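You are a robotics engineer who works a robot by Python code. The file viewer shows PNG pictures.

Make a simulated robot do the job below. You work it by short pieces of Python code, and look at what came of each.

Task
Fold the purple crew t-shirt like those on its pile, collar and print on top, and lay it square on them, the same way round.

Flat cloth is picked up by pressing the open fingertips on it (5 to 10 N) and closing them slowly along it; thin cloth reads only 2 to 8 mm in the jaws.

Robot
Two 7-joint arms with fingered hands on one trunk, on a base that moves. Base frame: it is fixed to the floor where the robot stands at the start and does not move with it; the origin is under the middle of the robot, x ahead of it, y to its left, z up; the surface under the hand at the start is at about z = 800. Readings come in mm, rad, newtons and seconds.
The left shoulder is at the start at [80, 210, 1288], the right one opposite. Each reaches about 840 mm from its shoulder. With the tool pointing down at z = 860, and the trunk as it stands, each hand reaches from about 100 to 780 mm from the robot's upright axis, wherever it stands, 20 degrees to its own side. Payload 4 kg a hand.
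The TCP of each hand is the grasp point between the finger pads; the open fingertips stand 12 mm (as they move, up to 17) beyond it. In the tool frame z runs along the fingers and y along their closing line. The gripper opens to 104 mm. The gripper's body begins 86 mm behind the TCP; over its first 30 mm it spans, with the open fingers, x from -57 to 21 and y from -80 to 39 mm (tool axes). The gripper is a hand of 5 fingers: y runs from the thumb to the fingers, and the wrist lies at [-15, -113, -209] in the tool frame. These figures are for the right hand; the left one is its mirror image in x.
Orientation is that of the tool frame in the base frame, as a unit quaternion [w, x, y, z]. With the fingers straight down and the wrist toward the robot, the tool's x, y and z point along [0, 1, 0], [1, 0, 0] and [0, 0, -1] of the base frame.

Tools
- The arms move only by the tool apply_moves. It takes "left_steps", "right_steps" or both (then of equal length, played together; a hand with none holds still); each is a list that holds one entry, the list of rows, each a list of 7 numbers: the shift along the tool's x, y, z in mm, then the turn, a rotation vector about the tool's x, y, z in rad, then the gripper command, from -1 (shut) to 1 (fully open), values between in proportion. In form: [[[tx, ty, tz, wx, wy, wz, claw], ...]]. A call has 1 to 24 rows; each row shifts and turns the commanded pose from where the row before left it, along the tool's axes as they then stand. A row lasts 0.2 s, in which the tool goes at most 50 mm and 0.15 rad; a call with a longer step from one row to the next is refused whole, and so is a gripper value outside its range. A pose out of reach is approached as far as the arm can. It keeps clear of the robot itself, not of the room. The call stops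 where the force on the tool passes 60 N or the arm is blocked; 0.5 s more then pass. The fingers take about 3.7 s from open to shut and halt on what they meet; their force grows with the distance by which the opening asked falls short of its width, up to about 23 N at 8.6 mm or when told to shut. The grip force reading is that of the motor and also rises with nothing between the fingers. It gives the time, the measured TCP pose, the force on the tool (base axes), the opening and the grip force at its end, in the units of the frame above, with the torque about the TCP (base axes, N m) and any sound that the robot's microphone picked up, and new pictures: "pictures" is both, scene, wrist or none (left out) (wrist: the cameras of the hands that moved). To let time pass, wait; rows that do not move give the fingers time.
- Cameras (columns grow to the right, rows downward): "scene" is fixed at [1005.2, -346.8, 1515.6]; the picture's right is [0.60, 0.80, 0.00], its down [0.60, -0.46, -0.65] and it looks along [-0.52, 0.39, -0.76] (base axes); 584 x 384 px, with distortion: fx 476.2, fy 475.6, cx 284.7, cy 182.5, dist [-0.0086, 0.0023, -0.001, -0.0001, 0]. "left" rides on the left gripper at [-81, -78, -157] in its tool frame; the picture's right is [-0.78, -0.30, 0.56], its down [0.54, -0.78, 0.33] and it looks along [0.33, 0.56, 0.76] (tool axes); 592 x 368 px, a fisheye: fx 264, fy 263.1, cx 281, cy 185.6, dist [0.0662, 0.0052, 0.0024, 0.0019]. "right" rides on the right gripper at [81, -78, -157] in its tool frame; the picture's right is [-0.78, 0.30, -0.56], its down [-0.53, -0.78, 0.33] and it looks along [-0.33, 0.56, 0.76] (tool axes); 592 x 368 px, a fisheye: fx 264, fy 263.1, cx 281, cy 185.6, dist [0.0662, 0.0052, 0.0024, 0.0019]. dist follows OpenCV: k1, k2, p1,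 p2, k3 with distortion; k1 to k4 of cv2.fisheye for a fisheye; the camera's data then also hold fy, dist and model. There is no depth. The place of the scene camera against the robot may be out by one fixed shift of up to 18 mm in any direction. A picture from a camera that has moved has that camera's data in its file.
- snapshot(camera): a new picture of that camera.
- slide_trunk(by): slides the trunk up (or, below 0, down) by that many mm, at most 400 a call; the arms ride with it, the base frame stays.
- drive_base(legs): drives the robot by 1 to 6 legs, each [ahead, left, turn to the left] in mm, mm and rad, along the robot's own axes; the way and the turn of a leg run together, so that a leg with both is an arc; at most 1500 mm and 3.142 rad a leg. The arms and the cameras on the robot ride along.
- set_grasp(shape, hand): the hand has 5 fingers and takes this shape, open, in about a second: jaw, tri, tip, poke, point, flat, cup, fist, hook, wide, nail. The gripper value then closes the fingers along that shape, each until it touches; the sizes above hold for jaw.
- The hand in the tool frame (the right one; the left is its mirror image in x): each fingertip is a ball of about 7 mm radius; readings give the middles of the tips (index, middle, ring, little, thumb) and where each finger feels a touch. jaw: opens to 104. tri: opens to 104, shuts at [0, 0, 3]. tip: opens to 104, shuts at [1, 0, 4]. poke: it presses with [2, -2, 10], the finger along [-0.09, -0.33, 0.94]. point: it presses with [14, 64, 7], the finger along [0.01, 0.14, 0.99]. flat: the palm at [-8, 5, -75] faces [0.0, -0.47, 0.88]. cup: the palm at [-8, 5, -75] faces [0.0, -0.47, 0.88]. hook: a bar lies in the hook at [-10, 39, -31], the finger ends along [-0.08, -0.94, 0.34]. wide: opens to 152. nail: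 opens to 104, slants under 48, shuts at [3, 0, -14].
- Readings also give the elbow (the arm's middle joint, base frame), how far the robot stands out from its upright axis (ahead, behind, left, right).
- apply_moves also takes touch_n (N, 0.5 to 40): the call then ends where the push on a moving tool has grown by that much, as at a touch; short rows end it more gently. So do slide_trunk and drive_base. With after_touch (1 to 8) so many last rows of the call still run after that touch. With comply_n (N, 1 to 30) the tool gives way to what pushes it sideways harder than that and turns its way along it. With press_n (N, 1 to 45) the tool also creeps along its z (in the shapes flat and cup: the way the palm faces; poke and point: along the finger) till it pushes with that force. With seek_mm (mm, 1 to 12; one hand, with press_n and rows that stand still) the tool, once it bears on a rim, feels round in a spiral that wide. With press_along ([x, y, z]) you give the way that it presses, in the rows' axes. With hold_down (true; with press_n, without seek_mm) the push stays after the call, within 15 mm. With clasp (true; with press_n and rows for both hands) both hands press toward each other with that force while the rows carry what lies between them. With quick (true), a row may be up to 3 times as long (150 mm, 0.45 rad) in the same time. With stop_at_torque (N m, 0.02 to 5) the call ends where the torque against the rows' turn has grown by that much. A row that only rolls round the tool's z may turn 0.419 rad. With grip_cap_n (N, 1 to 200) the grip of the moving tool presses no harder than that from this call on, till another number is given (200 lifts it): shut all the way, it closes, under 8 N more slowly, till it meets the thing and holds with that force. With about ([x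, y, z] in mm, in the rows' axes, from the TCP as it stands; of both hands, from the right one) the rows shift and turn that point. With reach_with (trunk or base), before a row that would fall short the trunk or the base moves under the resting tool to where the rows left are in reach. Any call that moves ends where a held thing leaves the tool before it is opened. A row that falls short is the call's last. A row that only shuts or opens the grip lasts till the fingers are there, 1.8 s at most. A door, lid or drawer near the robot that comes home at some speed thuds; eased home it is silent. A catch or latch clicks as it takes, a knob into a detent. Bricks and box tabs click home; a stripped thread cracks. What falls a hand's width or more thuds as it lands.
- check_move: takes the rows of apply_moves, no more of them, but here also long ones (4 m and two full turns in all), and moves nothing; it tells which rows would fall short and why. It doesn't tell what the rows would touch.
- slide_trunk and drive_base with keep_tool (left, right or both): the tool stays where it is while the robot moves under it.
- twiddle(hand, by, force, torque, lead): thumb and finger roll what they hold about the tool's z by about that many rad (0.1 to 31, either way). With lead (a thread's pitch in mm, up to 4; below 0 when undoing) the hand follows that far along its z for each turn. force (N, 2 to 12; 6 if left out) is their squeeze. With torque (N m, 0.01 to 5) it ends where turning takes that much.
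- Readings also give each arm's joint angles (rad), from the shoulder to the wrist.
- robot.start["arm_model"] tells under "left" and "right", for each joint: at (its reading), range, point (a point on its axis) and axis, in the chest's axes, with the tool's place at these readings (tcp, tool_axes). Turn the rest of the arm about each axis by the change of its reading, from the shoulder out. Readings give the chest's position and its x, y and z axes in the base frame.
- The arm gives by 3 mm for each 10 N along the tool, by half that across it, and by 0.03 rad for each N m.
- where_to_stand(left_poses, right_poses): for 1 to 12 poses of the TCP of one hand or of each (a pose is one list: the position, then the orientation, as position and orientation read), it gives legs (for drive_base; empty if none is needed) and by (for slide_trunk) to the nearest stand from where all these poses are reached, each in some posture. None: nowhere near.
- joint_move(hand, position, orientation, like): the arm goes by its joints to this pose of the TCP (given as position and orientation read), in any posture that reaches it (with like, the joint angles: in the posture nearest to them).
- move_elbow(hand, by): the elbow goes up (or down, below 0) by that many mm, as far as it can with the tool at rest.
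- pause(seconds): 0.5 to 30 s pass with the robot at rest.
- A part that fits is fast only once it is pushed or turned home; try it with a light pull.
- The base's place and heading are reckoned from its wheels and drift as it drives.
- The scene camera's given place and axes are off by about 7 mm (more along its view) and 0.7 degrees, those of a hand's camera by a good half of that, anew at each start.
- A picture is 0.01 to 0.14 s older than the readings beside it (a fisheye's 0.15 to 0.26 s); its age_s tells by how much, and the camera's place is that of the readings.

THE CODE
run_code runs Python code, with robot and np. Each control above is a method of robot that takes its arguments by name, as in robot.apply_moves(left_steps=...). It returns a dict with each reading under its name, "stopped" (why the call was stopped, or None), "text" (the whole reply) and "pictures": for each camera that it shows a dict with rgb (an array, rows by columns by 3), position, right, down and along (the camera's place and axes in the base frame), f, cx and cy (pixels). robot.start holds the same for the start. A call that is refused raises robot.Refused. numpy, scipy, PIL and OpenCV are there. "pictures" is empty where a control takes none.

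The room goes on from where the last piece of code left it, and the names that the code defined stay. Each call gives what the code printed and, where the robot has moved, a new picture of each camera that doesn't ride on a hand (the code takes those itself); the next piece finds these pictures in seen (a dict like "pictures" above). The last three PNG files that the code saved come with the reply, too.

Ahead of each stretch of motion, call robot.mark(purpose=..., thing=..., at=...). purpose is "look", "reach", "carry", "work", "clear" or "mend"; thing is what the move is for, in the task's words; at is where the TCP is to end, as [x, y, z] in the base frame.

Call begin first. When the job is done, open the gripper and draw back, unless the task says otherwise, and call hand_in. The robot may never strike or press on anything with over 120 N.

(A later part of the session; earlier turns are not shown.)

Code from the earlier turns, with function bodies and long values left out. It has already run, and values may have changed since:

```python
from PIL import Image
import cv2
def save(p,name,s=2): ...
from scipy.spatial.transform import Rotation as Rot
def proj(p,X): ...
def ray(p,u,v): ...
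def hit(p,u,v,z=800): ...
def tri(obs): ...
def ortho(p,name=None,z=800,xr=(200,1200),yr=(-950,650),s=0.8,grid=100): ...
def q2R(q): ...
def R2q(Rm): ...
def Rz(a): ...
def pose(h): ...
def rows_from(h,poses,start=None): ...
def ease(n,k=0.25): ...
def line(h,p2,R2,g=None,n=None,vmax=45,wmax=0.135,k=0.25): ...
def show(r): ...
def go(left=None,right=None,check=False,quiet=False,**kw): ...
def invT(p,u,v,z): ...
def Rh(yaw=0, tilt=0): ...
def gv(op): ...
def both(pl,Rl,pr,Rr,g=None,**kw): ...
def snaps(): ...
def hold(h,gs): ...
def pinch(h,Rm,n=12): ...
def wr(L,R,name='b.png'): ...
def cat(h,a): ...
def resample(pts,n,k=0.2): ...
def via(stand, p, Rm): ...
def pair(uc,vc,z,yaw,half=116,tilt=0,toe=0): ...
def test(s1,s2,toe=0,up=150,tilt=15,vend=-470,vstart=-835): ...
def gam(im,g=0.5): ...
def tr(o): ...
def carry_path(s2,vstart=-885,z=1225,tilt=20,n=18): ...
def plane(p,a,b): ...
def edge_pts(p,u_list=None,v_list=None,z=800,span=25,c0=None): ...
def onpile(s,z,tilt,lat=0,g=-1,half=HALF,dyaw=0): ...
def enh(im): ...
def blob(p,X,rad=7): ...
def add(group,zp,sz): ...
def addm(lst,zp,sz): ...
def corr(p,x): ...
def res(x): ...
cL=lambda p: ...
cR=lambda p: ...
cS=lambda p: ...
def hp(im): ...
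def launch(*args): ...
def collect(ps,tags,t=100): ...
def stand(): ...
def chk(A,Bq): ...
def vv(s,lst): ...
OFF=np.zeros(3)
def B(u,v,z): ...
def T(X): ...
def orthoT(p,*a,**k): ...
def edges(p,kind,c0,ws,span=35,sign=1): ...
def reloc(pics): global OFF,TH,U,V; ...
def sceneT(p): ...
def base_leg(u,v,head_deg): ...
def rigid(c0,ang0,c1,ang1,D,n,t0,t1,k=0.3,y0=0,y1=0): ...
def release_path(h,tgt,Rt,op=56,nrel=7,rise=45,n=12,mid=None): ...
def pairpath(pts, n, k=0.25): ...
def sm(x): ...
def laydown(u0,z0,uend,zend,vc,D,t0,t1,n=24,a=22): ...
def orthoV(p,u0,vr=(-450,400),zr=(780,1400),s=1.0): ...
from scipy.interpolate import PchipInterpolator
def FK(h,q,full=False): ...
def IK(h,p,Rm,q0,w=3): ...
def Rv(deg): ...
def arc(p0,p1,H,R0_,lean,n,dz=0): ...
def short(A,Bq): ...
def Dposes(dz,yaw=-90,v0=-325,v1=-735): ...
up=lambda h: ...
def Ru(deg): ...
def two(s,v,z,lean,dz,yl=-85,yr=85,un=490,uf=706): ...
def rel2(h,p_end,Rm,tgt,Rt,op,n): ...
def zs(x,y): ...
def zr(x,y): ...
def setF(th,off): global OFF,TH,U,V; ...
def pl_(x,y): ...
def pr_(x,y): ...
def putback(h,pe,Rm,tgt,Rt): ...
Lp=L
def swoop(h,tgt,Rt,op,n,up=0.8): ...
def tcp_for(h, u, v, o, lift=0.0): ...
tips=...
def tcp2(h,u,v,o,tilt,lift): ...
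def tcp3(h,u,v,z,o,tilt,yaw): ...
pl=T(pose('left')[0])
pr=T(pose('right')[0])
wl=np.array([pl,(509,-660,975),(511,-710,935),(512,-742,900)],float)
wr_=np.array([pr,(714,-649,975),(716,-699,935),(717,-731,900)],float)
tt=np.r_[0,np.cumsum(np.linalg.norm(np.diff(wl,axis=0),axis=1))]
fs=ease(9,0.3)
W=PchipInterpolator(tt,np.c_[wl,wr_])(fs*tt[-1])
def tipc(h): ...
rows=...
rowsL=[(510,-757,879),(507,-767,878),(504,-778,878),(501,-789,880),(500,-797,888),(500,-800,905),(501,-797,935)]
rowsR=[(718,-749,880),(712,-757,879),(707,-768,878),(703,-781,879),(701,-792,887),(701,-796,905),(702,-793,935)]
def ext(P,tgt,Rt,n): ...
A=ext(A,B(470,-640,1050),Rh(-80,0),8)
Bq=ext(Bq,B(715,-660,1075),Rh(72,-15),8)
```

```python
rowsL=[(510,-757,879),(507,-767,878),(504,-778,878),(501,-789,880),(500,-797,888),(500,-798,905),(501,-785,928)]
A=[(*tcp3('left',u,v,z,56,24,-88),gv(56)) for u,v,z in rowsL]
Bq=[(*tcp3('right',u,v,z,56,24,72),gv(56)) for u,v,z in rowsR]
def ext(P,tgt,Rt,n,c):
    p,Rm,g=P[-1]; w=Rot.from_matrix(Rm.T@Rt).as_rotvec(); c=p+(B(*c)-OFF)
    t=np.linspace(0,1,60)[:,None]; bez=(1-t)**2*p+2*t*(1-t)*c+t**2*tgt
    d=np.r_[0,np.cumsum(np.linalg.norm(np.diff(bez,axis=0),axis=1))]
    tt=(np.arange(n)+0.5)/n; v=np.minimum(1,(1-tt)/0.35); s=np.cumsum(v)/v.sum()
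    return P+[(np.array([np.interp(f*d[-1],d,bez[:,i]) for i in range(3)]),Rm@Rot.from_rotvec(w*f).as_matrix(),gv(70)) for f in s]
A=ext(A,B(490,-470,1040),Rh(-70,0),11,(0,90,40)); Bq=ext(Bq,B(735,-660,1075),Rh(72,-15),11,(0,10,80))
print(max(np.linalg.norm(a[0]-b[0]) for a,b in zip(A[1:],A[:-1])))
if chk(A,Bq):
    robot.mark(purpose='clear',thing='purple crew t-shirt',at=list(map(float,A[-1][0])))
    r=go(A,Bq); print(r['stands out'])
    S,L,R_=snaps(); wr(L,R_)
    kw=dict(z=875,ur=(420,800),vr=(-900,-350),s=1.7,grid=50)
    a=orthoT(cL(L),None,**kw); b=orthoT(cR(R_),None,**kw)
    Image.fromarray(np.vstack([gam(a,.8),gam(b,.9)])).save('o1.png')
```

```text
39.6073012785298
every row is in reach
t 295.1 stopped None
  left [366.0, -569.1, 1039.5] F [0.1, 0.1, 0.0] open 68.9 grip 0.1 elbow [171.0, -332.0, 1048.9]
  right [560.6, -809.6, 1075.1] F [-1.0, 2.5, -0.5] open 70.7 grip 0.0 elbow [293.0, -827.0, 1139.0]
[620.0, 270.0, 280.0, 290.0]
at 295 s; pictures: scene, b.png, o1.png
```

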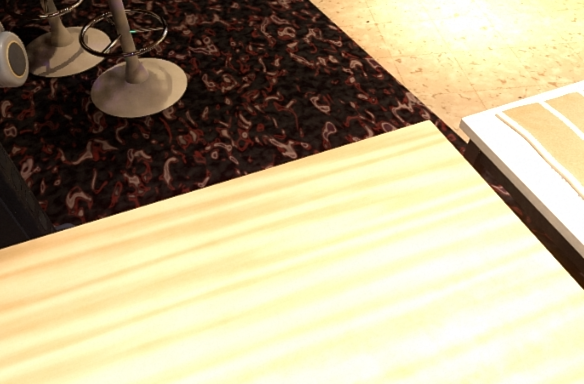

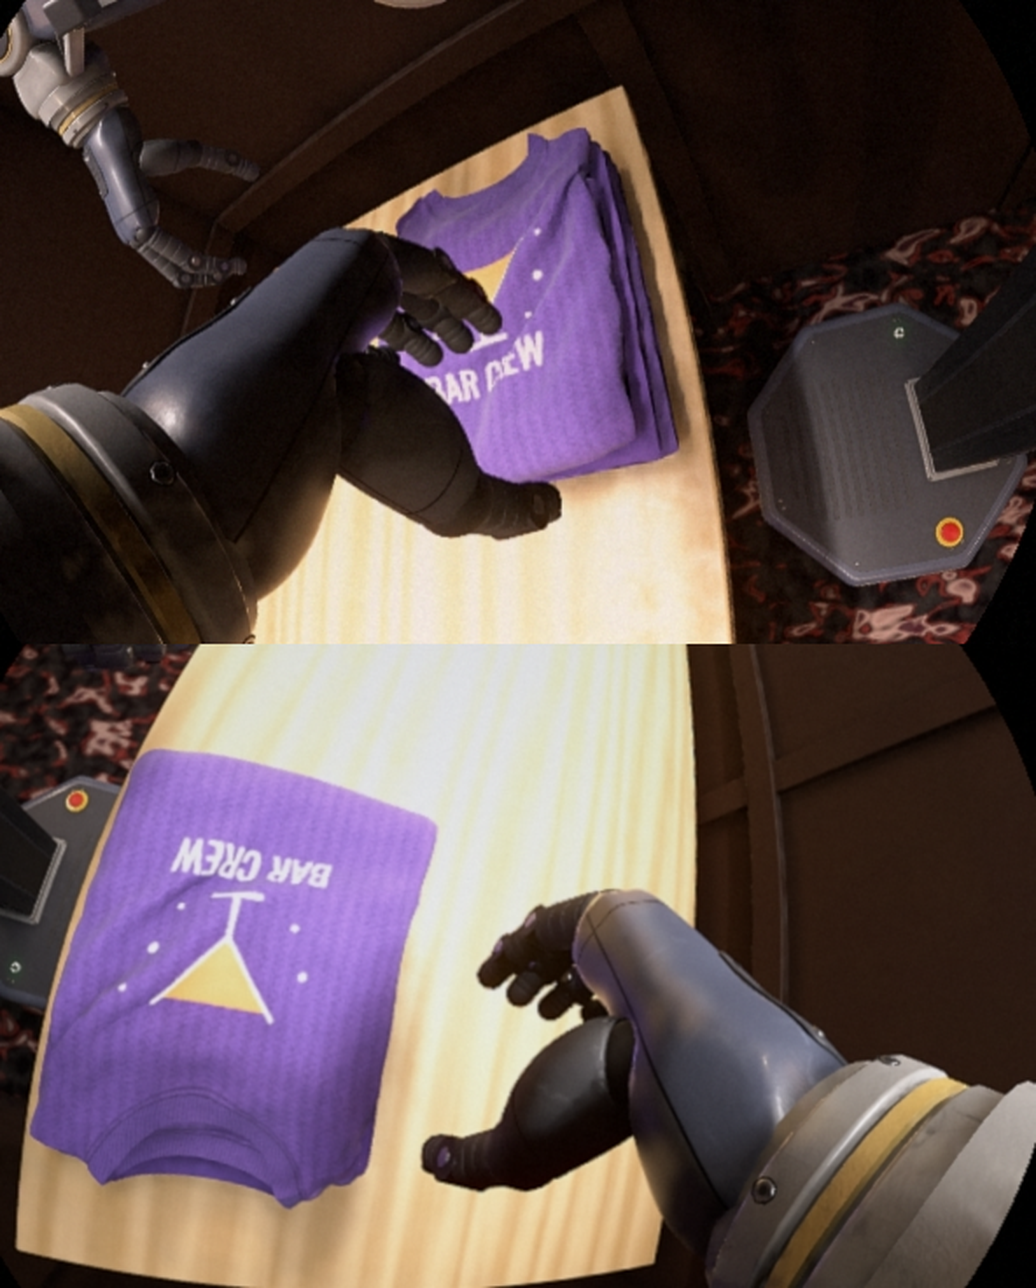

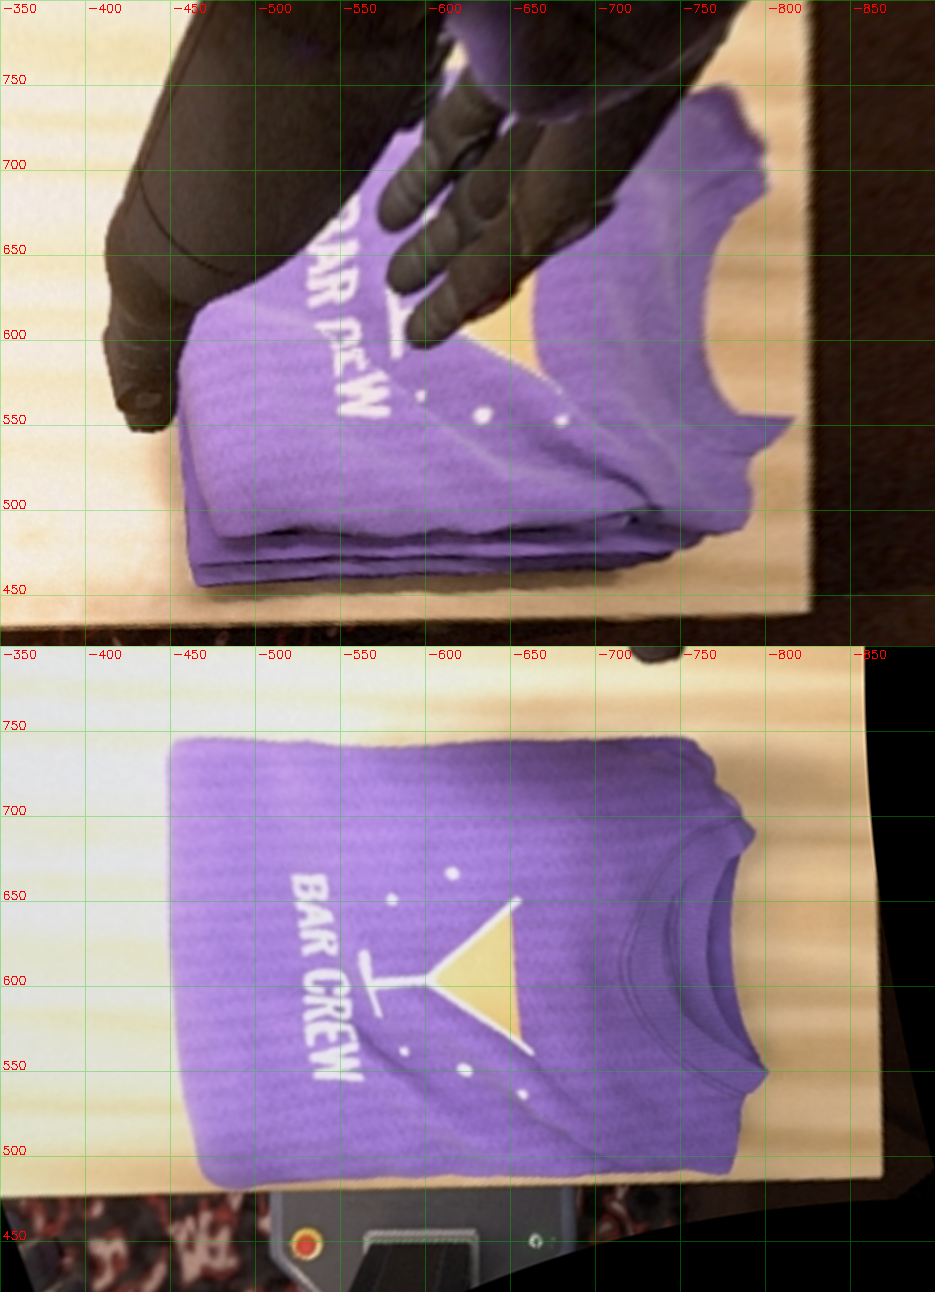

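```python
cl2=cL(L); cr2=cR(R_)
def pl_(x,y): return (cl2,x/1.75-.5,y/1.75-.5)
def pr_(x,y): return (cr2,x/1.75-.5,(y-644)/1.75-.5)
for n,a,b in [('dot big near',(537,275),(153,947)),('dot near top',(537,231),(122,987)),('dot near low',(528,314),(181,906)),('W top corner',(543,332),(172,872)),('near collar tip',(530,133),(104,1184)),('near shoulder',(585,130),(32,1134)),('far collar tip',(436,190),(291,1207)),('far shoulder',(400,215),(362,1175))]:
    print(n,end=' '); tr([pl_(*a),pr_(*b)])
# outline from the right camera, at the shirt's height
im=orthoT(cr2,None,z=878,ur=(420,800),vr=(-860,-400),s=2,grid=0)
hsv=cv2.cvtColor(im,cv2.COLOR_RGB2HSV); m=((hsv[...,0]>120)&(hsv[...,0]<145)&(hsv[...,1]>70)&(hsv[...,2]>50)).astype(np.uint8)
m=cv2.morphologyEx(m,cv2.MORPH_OPEN,np.ones((5,5)))
cn=max(cv2.findContours(m,cv2.RETR_EXTERNAL,cv2.CHAIN_APPROX_NONE)[0],key=cv2.contourArea)
(cx,cy),(w,h),an=cv2.minAreaRect(cn); print('centre u,v',round(800-cy/2),round(-400-cx/2),'size',round(w/2),round(h/2),'angle',round(an,1))
pile=np.array([(473,-462),(740,-456),(750,-778),(700,-788),(690,-799),(665,-783),(570,-786),(541,-804),(528,-792),(480,-785)])
cv2.polylines(im,[np.c_[(-400-pile[:,1])*2,(800-pile[:,0])*2].astype(np.int32)],True,(0,255,0),1)
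Image.fromarray(im).save('o1.png')
kw=dict(z=858,ur=(420,620),vr=(-860,-400),s=2.2,grid=50)
Image.fromarray(np.vstack([gam(orthoT(cL(Lp),None,**kw),.7),gam(orthoT(cl2,None,**kw),.7)])).save('o2.png')
Image.fromarray(gam(L['rgb'][50:300,210:420],.7)).resize((945,1125),Image.LANCZOS).save('z1.png')
```

```text
dot big near [ 552. -625.  885.] [array([-0.6,  1.1]), array([-1.3,  0.8])]
dot near top [ 542. -659.  900.] [array([-0.7,  1.5]), array([-1.8,  1. ])]
dot near low [ 563. -591.  885.] [array([-0.7,  1. ]), array([-1.2,  0.7])]
W top corner [ 548. -569.  888.] [array([-0.8,  1.2]), array([-1.4,  0.8])]
near collar tip [ 550. -801.  884.] [array([-0.8,  2.3]), array([-3.,  2.])]
near shoulder [ 490. -779.  877.] [array([-0.4,  1.3]), array([-1.7,  0.9])]
far collar tip [ 689. -796.  874.] [array([-1. ,  1.9]), array([-2.7,  2.1])]
far shoulder [ 732. -762.  893.] [array([-2.6,  3.7]), array([-5.8,  4.2])]
centre u,v 618 -625 size 261 344 angle 88.4
at 295 s; pictures: o1.png, o2.png, z1.png
```

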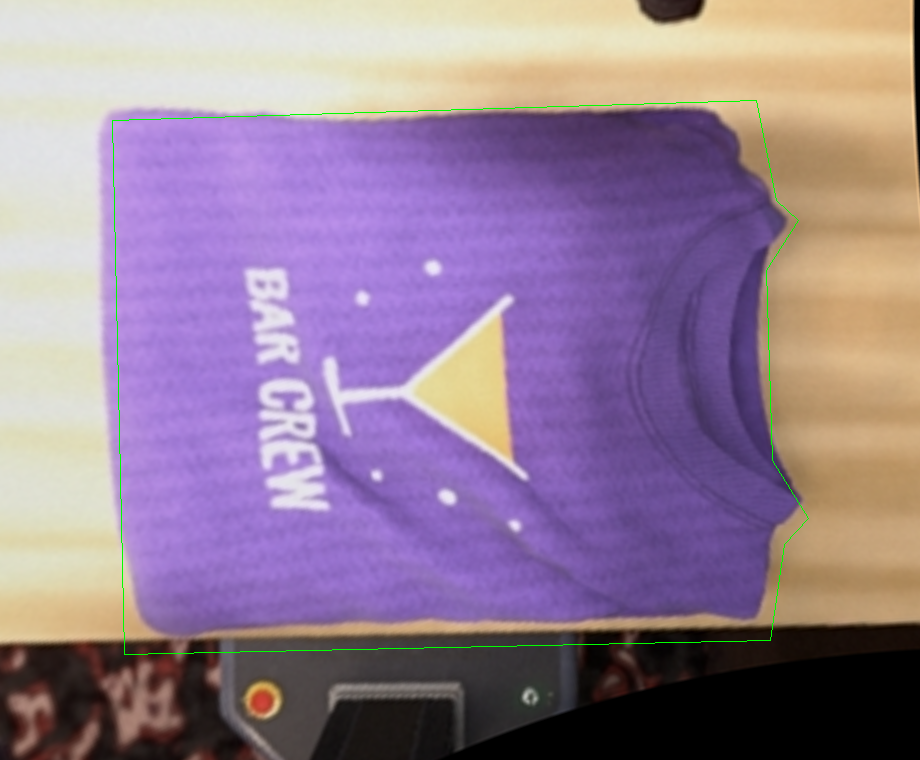

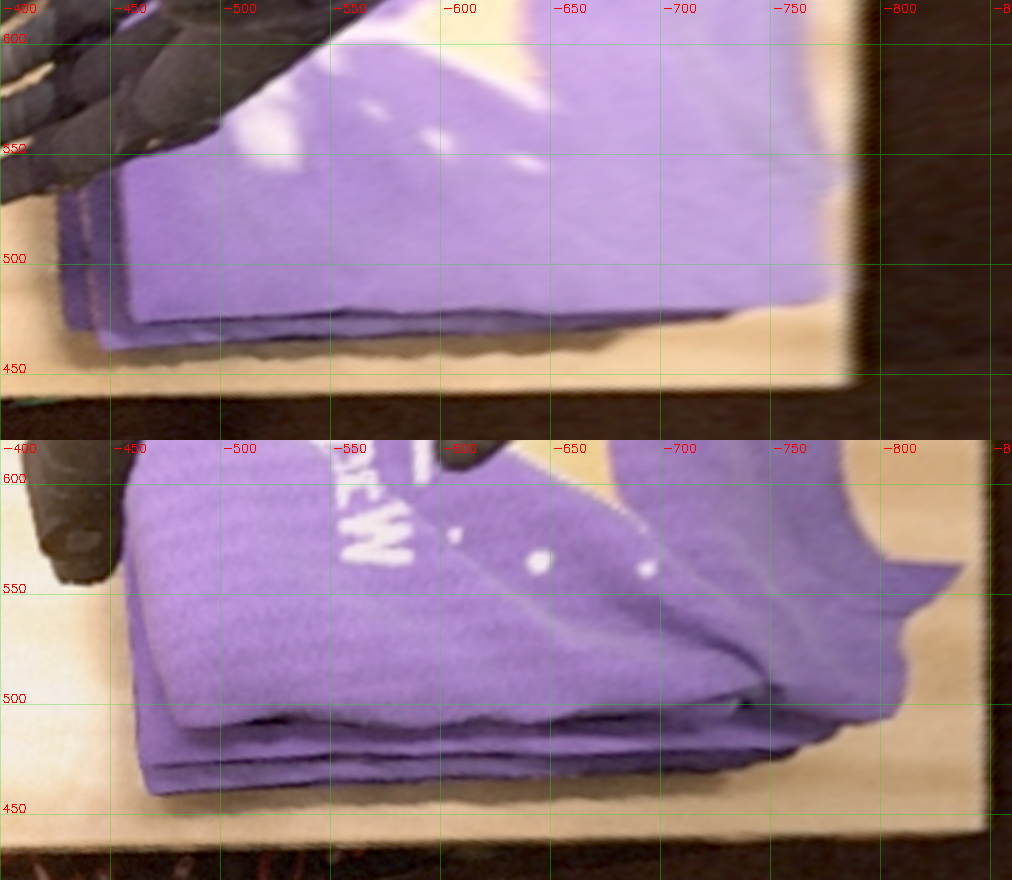

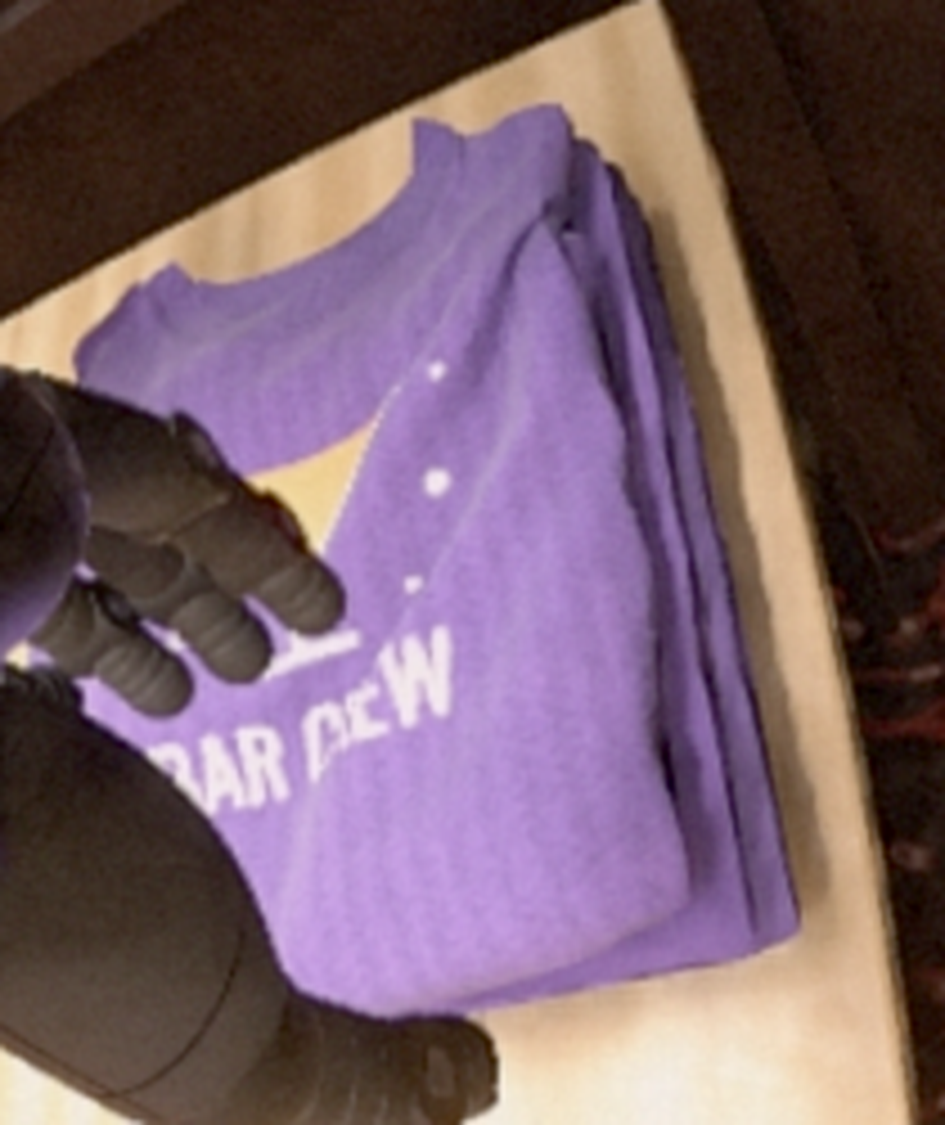

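Request:
hand_in()

```text
Handed in.
```

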